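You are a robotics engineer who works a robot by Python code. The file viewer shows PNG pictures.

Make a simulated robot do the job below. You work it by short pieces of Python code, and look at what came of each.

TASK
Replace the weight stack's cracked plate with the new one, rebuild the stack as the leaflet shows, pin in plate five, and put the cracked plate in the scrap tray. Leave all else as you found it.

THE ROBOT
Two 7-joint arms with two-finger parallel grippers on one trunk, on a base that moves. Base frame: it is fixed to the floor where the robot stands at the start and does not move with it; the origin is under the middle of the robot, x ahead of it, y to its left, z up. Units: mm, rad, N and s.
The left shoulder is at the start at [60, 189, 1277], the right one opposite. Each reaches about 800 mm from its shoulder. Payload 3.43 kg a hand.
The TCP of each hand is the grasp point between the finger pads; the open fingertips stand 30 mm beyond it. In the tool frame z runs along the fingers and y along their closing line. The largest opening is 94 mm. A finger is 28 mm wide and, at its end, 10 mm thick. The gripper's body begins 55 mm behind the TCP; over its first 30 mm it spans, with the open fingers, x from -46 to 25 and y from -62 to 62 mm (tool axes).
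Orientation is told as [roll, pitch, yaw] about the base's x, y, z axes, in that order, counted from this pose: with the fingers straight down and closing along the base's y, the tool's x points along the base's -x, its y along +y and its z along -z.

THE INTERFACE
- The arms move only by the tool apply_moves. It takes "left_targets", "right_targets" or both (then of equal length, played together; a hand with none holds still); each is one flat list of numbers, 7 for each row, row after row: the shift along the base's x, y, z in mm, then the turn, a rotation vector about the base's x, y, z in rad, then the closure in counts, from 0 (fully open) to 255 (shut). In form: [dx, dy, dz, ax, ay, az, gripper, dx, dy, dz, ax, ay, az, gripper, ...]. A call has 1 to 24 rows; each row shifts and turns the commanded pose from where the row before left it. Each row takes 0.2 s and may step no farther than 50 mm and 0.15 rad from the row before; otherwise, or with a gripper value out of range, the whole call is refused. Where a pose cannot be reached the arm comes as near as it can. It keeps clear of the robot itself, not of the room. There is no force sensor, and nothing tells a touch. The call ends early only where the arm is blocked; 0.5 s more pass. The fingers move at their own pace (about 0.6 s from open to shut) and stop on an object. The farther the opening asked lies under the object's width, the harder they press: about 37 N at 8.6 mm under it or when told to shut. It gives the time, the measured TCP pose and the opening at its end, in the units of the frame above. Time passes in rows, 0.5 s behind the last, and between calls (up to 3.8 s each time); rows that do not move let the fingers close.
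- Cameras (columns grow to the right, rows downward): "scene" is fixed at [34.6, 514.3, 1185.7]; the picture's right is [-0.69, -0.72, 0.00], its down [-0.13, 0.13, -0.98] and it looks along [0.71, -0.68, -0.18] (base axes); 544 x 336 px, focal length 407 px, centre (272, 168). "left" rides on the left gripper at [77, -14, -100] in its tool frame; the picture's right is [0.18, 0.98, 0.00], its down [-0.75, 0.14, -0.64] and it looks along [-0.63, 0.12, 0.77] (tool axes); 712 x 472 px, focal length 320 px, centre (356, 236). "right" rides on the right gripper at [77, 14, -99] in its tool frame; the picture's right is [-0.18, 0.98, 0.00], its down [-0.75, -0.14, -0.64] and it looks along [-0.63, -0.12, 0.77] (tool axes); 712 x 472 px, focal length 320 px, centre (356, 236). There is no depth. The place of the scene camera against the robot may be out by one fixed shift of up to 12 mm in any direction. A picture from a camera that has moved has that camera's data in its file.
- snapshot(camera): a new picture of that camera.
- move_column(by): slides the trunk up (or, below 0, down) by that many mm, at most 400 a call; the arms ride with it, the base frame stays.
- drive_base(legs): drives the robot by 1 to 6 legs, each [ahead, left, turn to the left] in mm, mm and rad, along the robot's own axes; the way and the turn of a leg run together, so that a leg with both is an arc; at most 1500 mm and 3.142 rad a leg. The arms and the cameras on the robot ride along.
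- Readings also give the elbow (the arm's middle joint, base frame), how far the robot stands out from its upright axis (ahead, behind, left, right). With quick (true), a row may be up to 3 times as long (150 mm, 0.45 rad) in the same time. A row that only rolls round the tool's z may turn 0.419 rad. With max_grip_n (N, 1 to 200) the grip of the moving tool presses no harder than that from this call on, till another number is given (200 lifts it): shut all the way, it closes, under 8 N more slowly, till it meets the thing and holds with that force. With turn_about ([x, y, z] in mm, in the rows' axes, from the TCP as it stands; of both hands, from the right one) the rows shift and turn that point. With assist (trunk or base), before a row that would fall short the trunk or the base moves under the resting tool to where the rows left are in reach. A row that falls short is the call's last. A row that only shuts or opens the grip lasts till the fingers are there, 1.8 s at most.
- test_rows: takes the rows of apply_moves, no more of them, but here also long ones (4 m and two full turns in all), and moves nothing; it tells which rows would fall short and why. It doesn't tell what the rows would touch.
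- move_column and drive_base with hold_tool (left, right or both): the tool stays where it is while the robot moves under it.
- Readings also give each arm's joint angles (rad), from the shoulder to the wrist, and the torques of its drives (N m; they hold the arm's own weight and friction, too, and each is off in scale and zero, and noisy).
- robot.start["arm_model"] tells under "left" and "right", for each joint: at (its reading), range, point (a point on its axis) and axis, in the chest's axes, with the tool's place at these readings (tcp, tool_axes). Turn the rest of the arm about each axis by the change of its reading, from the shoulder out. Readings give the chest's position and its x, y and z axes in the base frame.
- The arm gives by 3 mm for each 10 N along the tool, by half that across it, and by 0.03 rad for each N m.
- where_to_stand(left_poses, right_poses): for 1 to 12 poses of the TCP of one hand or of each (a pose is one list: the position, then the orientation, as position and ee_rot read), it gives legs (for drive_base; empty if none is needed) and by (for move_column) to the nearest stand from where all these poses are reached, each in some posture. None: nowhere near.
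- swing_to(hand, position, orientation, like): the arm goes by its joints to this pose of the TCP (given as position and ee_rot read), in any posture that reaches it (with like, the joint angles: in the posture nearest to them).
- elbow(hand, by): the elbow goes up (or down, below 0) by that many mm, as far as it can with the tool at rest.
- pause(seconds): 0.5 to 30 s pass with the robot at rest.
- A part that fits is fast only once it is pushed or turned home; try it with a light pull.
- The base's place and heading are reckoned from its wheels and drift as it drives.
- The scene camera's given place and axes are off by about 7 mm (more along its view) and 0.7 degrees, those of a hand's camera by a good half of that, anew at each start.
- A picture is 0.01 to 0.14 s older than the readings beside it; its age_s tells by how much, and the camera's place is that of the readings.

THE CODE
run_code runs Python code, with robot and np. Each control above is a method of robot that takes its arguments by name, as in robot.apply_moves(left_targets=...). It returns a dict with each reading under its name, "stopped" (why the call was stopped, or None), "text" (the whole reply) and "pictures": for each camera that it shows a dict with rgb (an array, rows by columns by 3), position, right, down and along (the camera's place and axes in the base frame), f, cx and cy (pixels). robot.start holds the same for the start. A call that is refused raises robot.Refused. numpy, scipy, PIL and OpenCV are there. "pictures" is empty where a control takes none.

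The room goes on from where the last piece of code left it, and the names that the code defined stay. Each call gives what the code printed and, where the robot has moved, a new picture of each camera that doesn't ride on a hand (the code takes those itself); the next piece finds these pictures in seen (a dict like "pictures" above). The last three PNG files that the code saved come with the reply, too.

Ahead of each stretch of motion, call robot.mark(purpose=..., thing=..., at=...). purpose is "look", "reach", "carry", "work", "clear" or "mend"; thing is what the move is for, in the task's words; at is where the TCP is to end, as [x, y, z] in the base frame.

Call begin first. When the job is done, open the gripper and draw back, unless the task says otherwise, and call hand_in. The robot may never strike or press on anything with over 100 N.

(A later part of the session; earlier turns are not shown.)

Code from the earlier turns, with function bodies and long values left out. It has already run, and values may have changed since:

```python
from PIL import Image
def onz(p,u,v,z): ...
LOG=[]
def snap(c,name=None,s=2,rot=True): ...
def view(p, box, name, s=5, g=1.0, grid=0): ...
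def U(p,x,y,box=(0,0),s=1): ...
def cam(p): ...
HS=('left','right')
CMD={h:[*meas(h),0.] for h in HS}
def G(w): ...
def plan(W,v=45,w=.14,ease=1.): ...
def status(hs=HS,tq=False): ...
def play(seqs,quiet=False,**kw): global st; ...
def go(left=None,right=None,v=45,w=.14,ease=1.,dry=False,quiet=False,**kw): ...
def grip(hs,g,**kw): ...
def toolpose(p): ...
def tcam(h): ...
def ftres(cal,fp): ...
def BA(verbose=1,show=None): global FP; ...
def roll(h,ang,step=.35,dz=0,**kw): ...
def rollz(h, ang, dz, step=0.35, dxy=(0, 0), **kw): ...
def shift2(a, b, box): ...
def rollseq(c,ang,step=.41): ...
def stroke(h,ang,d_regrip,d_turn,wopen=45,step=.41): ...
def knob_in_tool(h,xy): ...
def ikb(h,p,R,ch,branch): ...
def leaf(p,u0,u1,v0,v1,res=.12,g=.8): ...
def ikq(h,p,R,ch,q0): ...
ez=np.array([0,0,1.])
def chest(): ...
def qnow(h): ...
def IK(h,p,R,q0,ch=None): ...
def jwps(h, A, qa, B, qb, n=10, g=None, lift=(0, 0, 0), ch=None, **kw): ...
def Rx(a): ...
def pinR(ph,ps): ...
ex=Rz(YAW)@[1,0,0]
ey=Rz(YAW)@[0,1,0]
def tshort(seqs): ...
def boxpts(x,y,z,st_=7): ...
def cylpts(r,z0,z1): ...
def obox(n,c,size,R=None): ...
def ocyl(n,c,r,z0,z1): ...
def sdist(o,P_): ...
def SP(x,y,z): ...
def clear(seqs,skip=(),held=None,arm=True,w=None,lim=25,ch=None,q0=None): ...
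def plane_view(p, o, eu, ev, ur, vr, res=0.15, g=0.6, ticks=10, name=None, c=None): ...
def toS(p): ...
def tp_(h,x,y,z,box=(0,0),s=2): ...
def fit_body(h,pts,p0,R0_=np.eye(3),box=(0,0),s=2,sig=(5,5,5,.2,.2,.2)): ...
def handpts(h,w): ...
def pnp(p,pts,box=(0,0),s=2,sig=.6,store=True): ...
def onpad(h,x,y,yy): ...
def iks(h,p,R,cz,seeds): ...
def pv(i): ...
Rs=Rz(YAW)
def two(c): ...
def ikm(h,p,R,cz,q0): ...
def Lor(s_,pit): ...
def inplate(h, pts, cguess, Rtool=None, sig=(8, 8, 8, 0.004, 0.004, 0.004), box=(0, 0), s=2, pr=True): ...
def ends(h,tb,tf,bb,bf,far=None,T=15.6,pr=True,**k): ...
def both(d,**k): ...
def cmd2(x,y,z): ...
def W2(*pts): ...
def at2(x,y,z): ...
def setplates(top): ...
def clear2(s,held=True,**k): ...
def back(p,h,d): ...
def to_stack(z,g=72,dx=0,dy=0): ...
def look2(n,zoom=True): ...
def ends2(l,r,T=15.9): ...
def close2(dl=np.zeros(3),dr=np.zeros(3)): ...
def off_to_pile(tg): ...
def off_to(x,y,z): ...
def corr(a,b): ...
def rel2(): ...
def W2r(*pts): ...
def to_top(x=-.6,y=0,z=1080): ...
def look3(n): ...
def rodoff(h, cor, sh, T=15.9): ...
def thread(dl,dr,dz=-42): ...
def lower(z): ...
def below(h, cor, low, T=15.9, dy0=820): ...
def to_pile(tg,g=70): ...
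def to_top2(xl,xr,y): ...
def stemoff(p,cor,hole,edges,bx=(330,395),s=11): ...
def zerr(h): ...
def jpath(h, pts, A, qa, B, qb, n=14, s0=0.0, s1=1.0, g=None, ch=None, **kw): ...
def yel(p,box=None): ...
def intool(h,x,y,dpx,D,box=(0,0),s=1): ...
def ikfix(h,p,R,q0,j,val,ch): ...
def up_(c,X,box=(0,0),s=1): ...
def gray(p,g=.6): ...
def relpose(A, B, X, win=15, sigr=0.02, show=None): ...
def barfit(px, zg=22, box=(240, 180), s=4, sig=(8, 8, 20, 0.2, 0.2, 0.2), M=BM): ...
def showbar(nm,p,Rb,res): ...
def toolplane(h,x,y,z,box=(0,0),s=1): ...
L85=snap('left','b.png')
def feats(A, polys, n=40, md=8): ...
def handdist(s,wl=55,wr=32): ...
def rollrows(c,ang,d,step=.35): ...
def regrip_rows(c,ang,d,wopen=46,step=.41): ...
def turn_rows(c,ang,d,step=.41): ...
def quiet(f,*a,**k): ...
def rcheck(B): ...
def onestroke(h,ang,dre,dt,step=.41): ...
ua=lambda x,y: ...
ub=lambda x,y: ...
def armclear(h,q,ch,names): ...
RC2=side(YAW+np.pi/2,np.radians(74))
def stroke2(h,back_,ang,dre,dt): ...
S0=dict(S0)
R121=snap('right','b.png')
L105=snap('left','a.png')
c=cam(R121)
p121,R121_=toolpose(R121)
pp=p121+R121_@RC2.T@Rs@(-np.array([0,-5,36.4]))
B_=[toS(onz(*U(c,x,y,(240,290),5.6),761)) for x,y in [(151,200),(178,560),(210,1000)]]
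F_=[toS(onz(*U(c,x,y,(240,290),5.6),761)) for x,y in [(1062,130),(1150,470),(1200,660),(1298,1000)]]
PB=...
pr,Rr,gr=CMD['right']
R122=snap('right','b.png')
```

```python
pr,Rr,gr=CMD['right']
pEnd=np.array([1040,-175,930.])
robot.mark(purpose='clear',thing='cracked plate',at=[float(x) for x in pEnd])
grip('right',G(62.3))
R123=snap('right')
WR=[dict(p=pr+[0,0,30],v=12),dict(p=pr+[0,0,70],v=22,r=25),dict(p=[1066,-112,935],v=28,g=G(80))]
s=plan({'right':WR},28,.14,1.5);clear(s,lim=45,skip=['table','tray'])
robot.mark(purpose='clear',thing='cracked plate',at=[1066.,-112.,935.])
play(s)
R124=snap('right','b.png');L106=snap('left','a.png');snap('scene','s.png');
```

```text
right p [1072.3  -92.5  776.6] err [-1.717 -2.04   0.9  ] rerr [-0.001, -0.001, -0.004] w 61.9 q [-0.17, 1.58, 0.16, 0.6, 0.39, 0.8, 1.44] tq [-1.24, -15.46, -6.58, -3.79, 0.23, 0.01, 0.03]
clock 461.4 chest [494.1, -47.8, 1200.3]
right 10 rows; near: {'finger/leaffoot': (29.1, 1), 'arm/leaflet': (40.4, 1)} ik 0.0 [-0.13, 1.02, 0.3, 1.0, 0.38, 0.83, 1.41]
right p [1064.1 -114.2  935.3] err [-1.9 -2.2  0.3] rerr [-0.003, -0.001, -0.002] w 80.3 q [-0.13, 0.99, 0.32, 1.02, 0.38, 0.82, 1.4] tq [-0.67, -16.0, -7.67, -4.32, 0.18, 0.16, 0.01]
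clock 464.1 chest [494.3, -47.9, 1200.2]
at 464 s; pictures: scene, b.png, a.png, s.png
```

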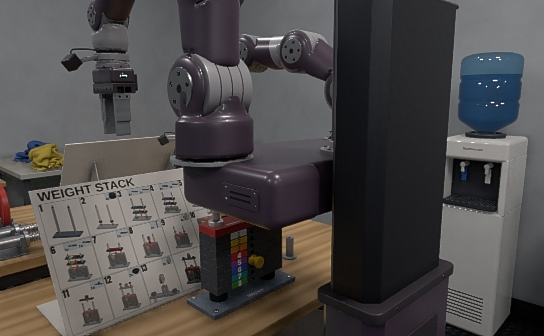

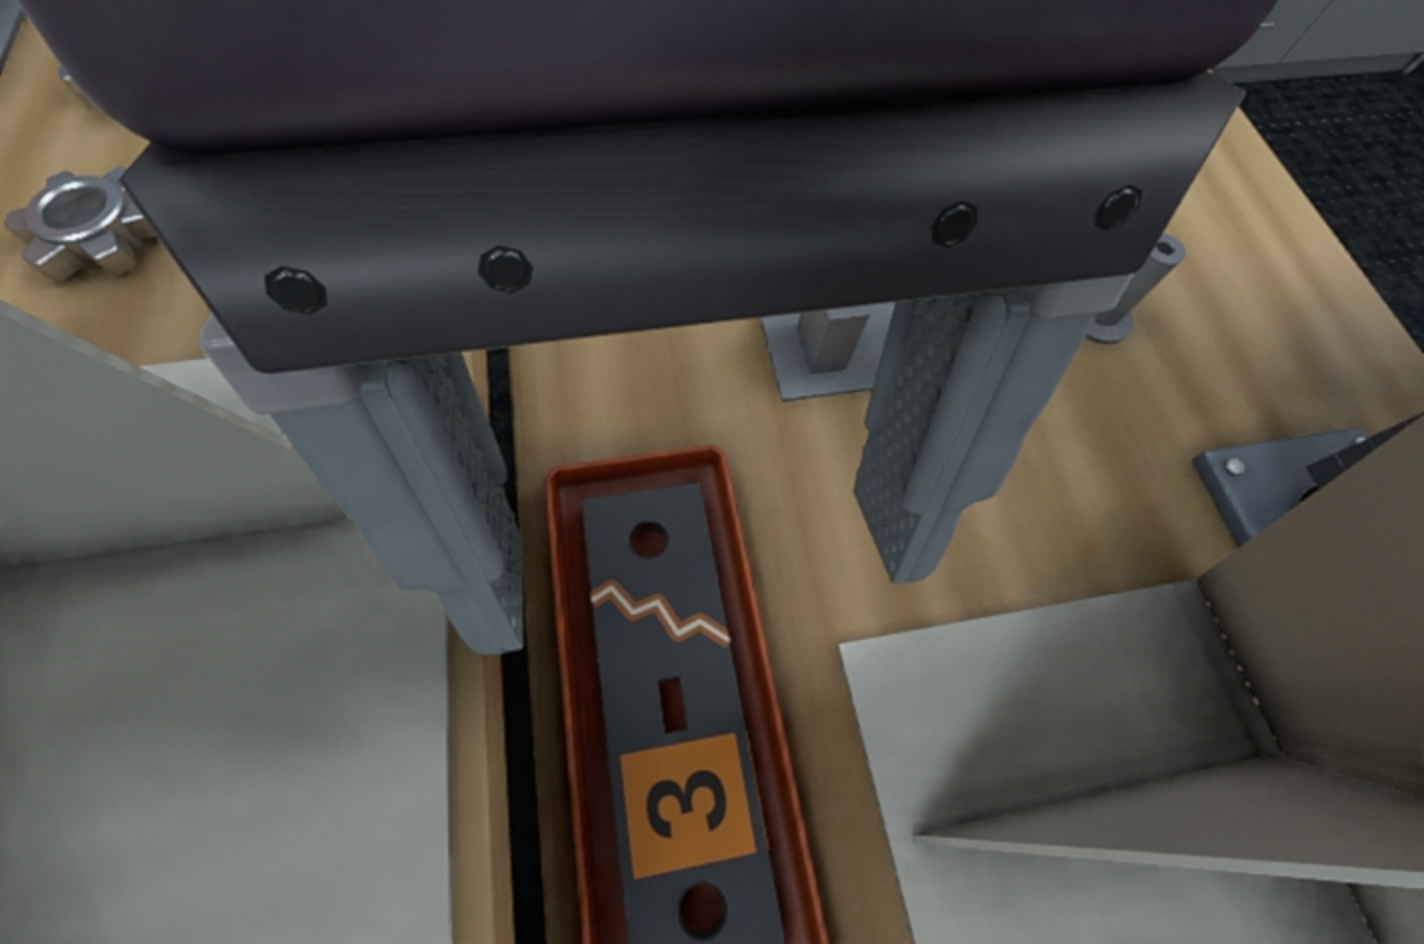

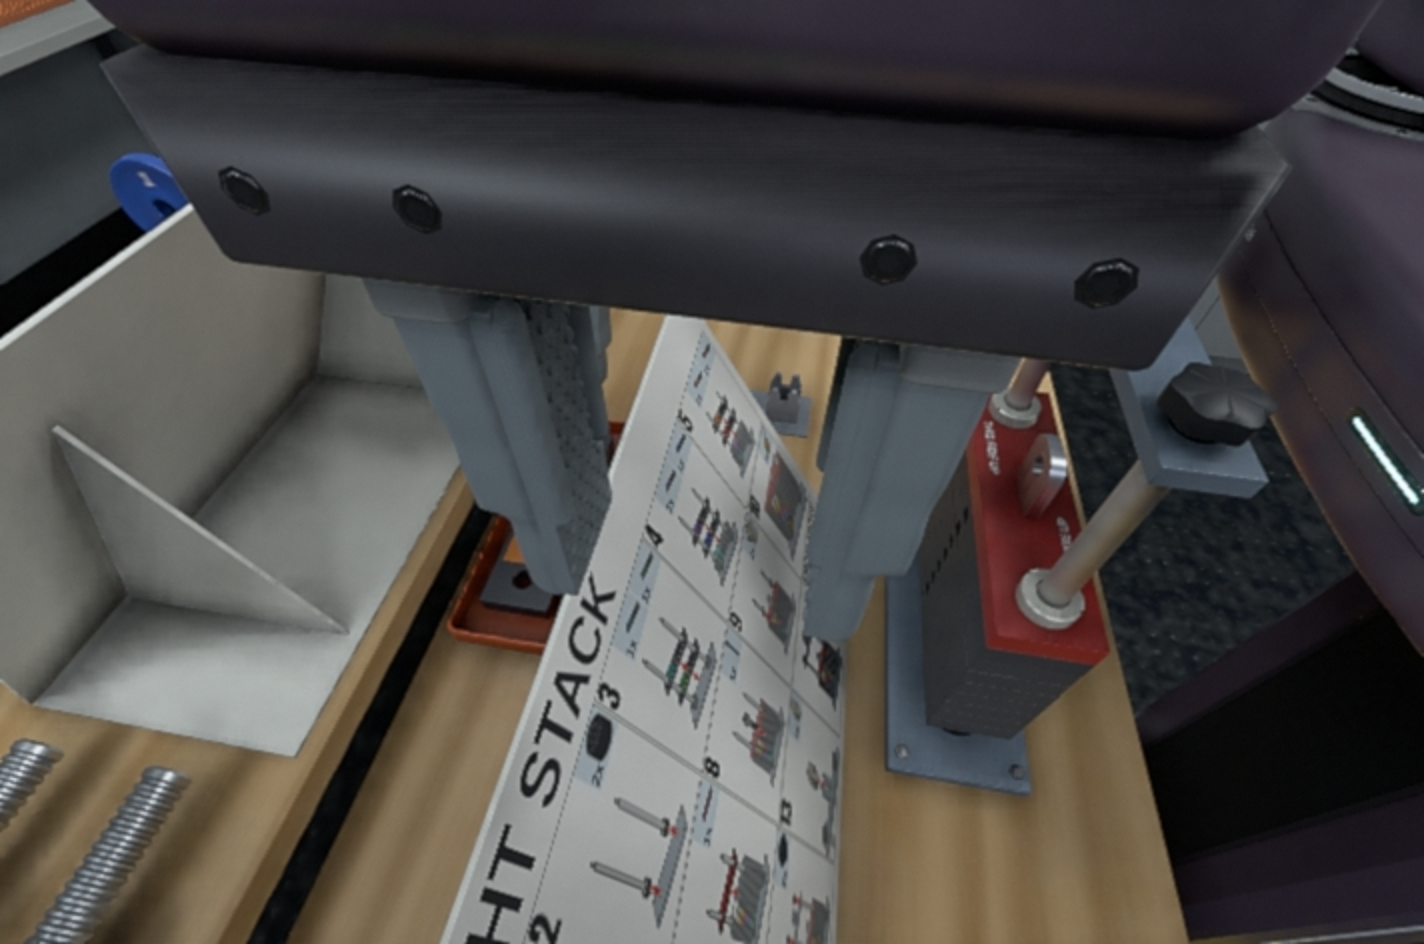

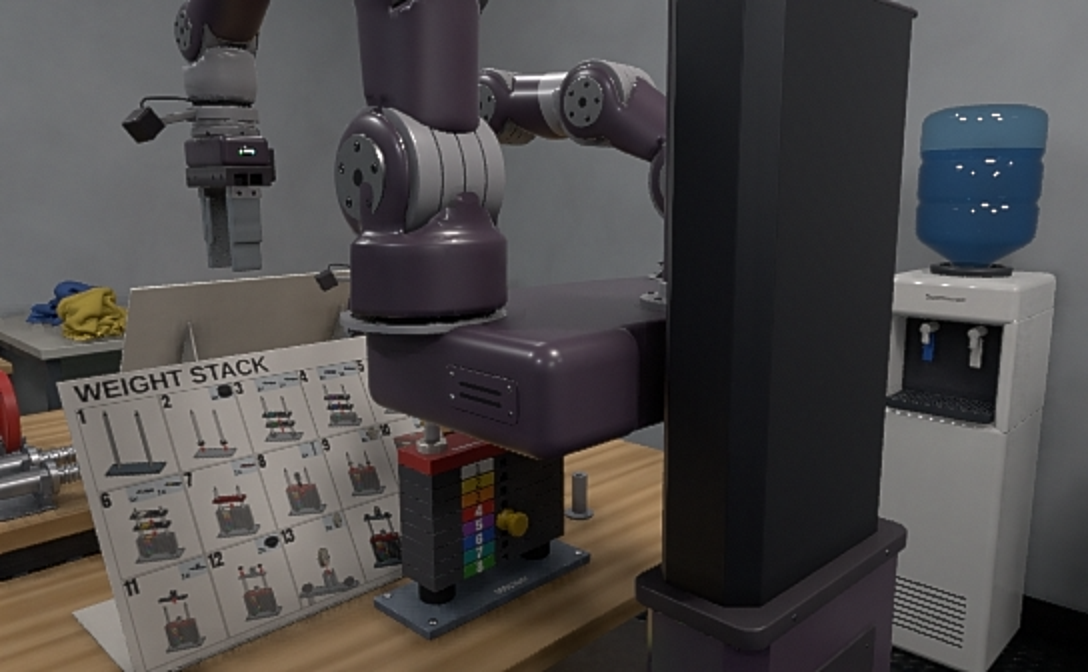

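```python
SF=snap('scene')
W=Image.new('RGB',(1440,1500))
for i,p in enumerate([SF,S0]): W.paste(view(p,(20,160,320,336),None,s=4.2,g=.8),(0,745*i))
W.save('a.png')
view(L85,(415,170,712,465),None,s=4,g=.8).rotate(90,expand=True).save('b.png')
view(L106,(430,150,660,410),'c.png',s=5,g=.7)
status(HS,True)
```

```text
left p [ 879.9  152.2 1140.9] err [-4.5  3.7  1.4] rerr [-0.003, -0.002, 0.004] w 47.4 q [0.04, -0.04, 0.46, 1.83, 0.0, 0.89, -1.59] tq [-0.34, -5.02, -6.13, -6.0, 0.01, -0.02, -0.06]
right p [1064.1 -114.2  935.3] err [-1.9 -2.2  0.3] rerr [-0.003, -0.001, -0.002] w 80.3 q [-0.13, 0.99, 0.32, 1.02, 0.38, 0.82, 1.4] tq [-0.67, -16.0, -7.67, -4.32, 0.18, 0.16, 0.01]
clock 464.1 chest [494.3, -47.9, 1200.2]
at 464 s; pictures: a.png, b.png, c.png
```

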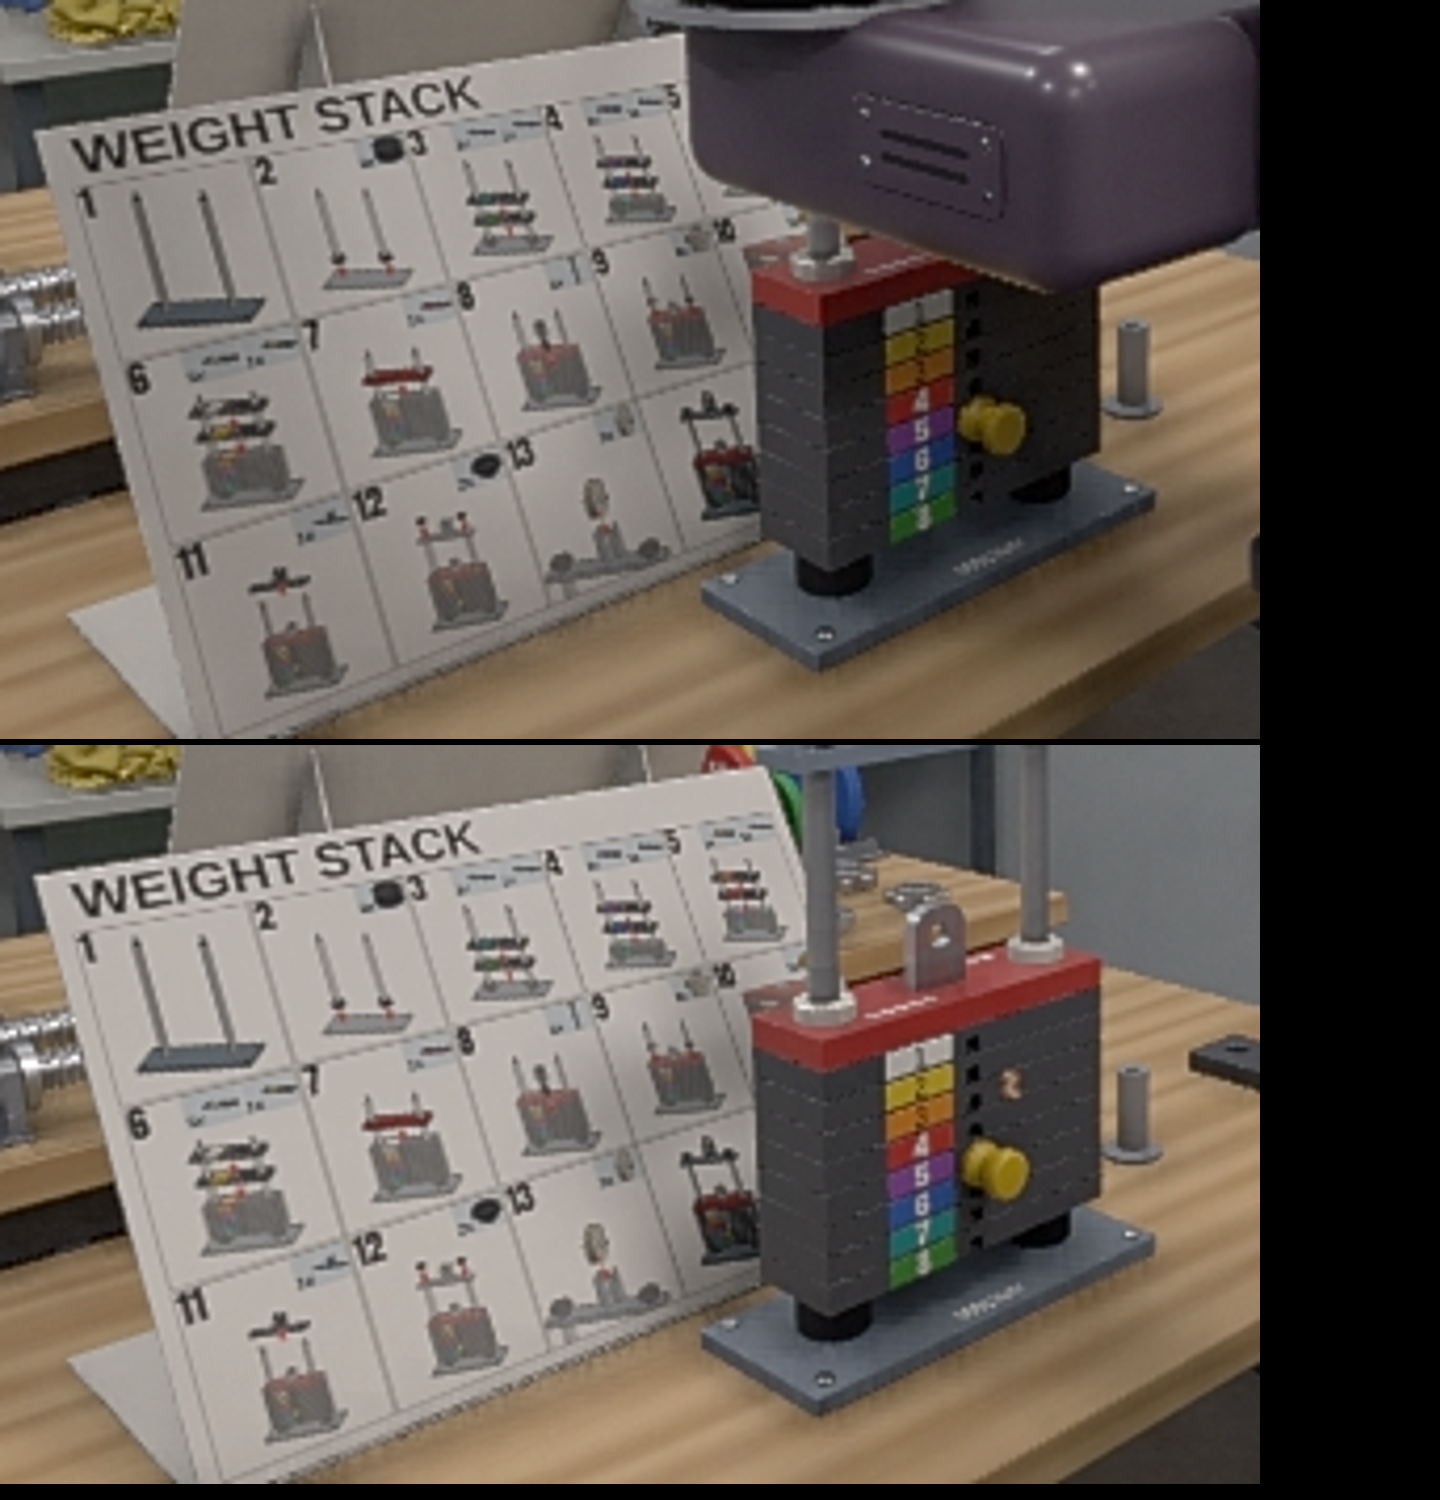

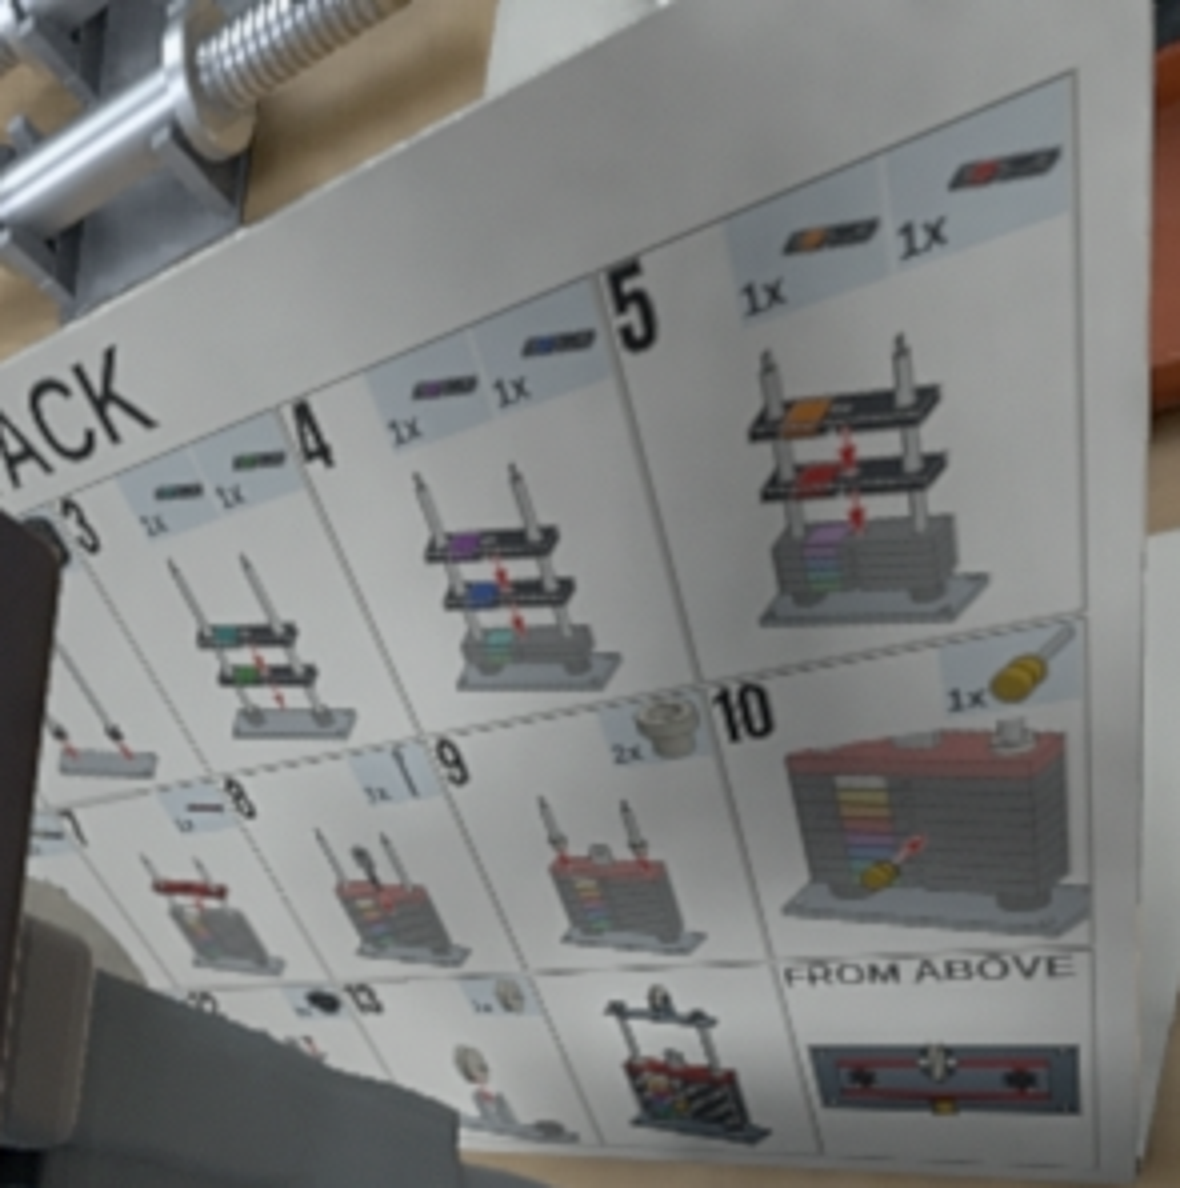

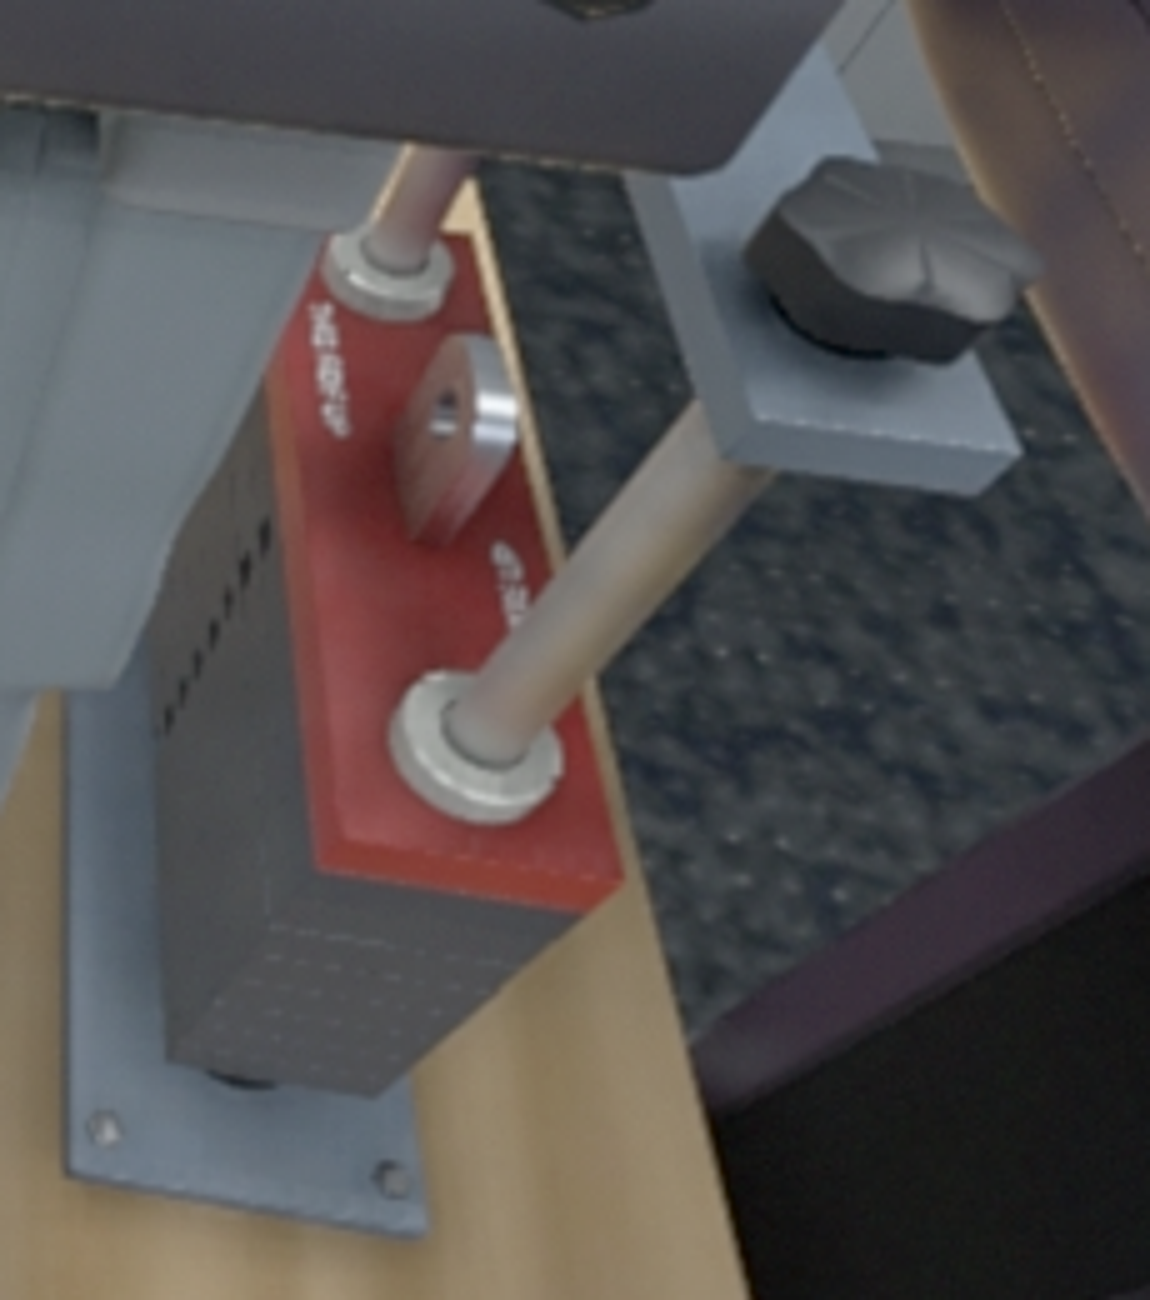

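Request:
hand_in()

```text
Handed in.
```

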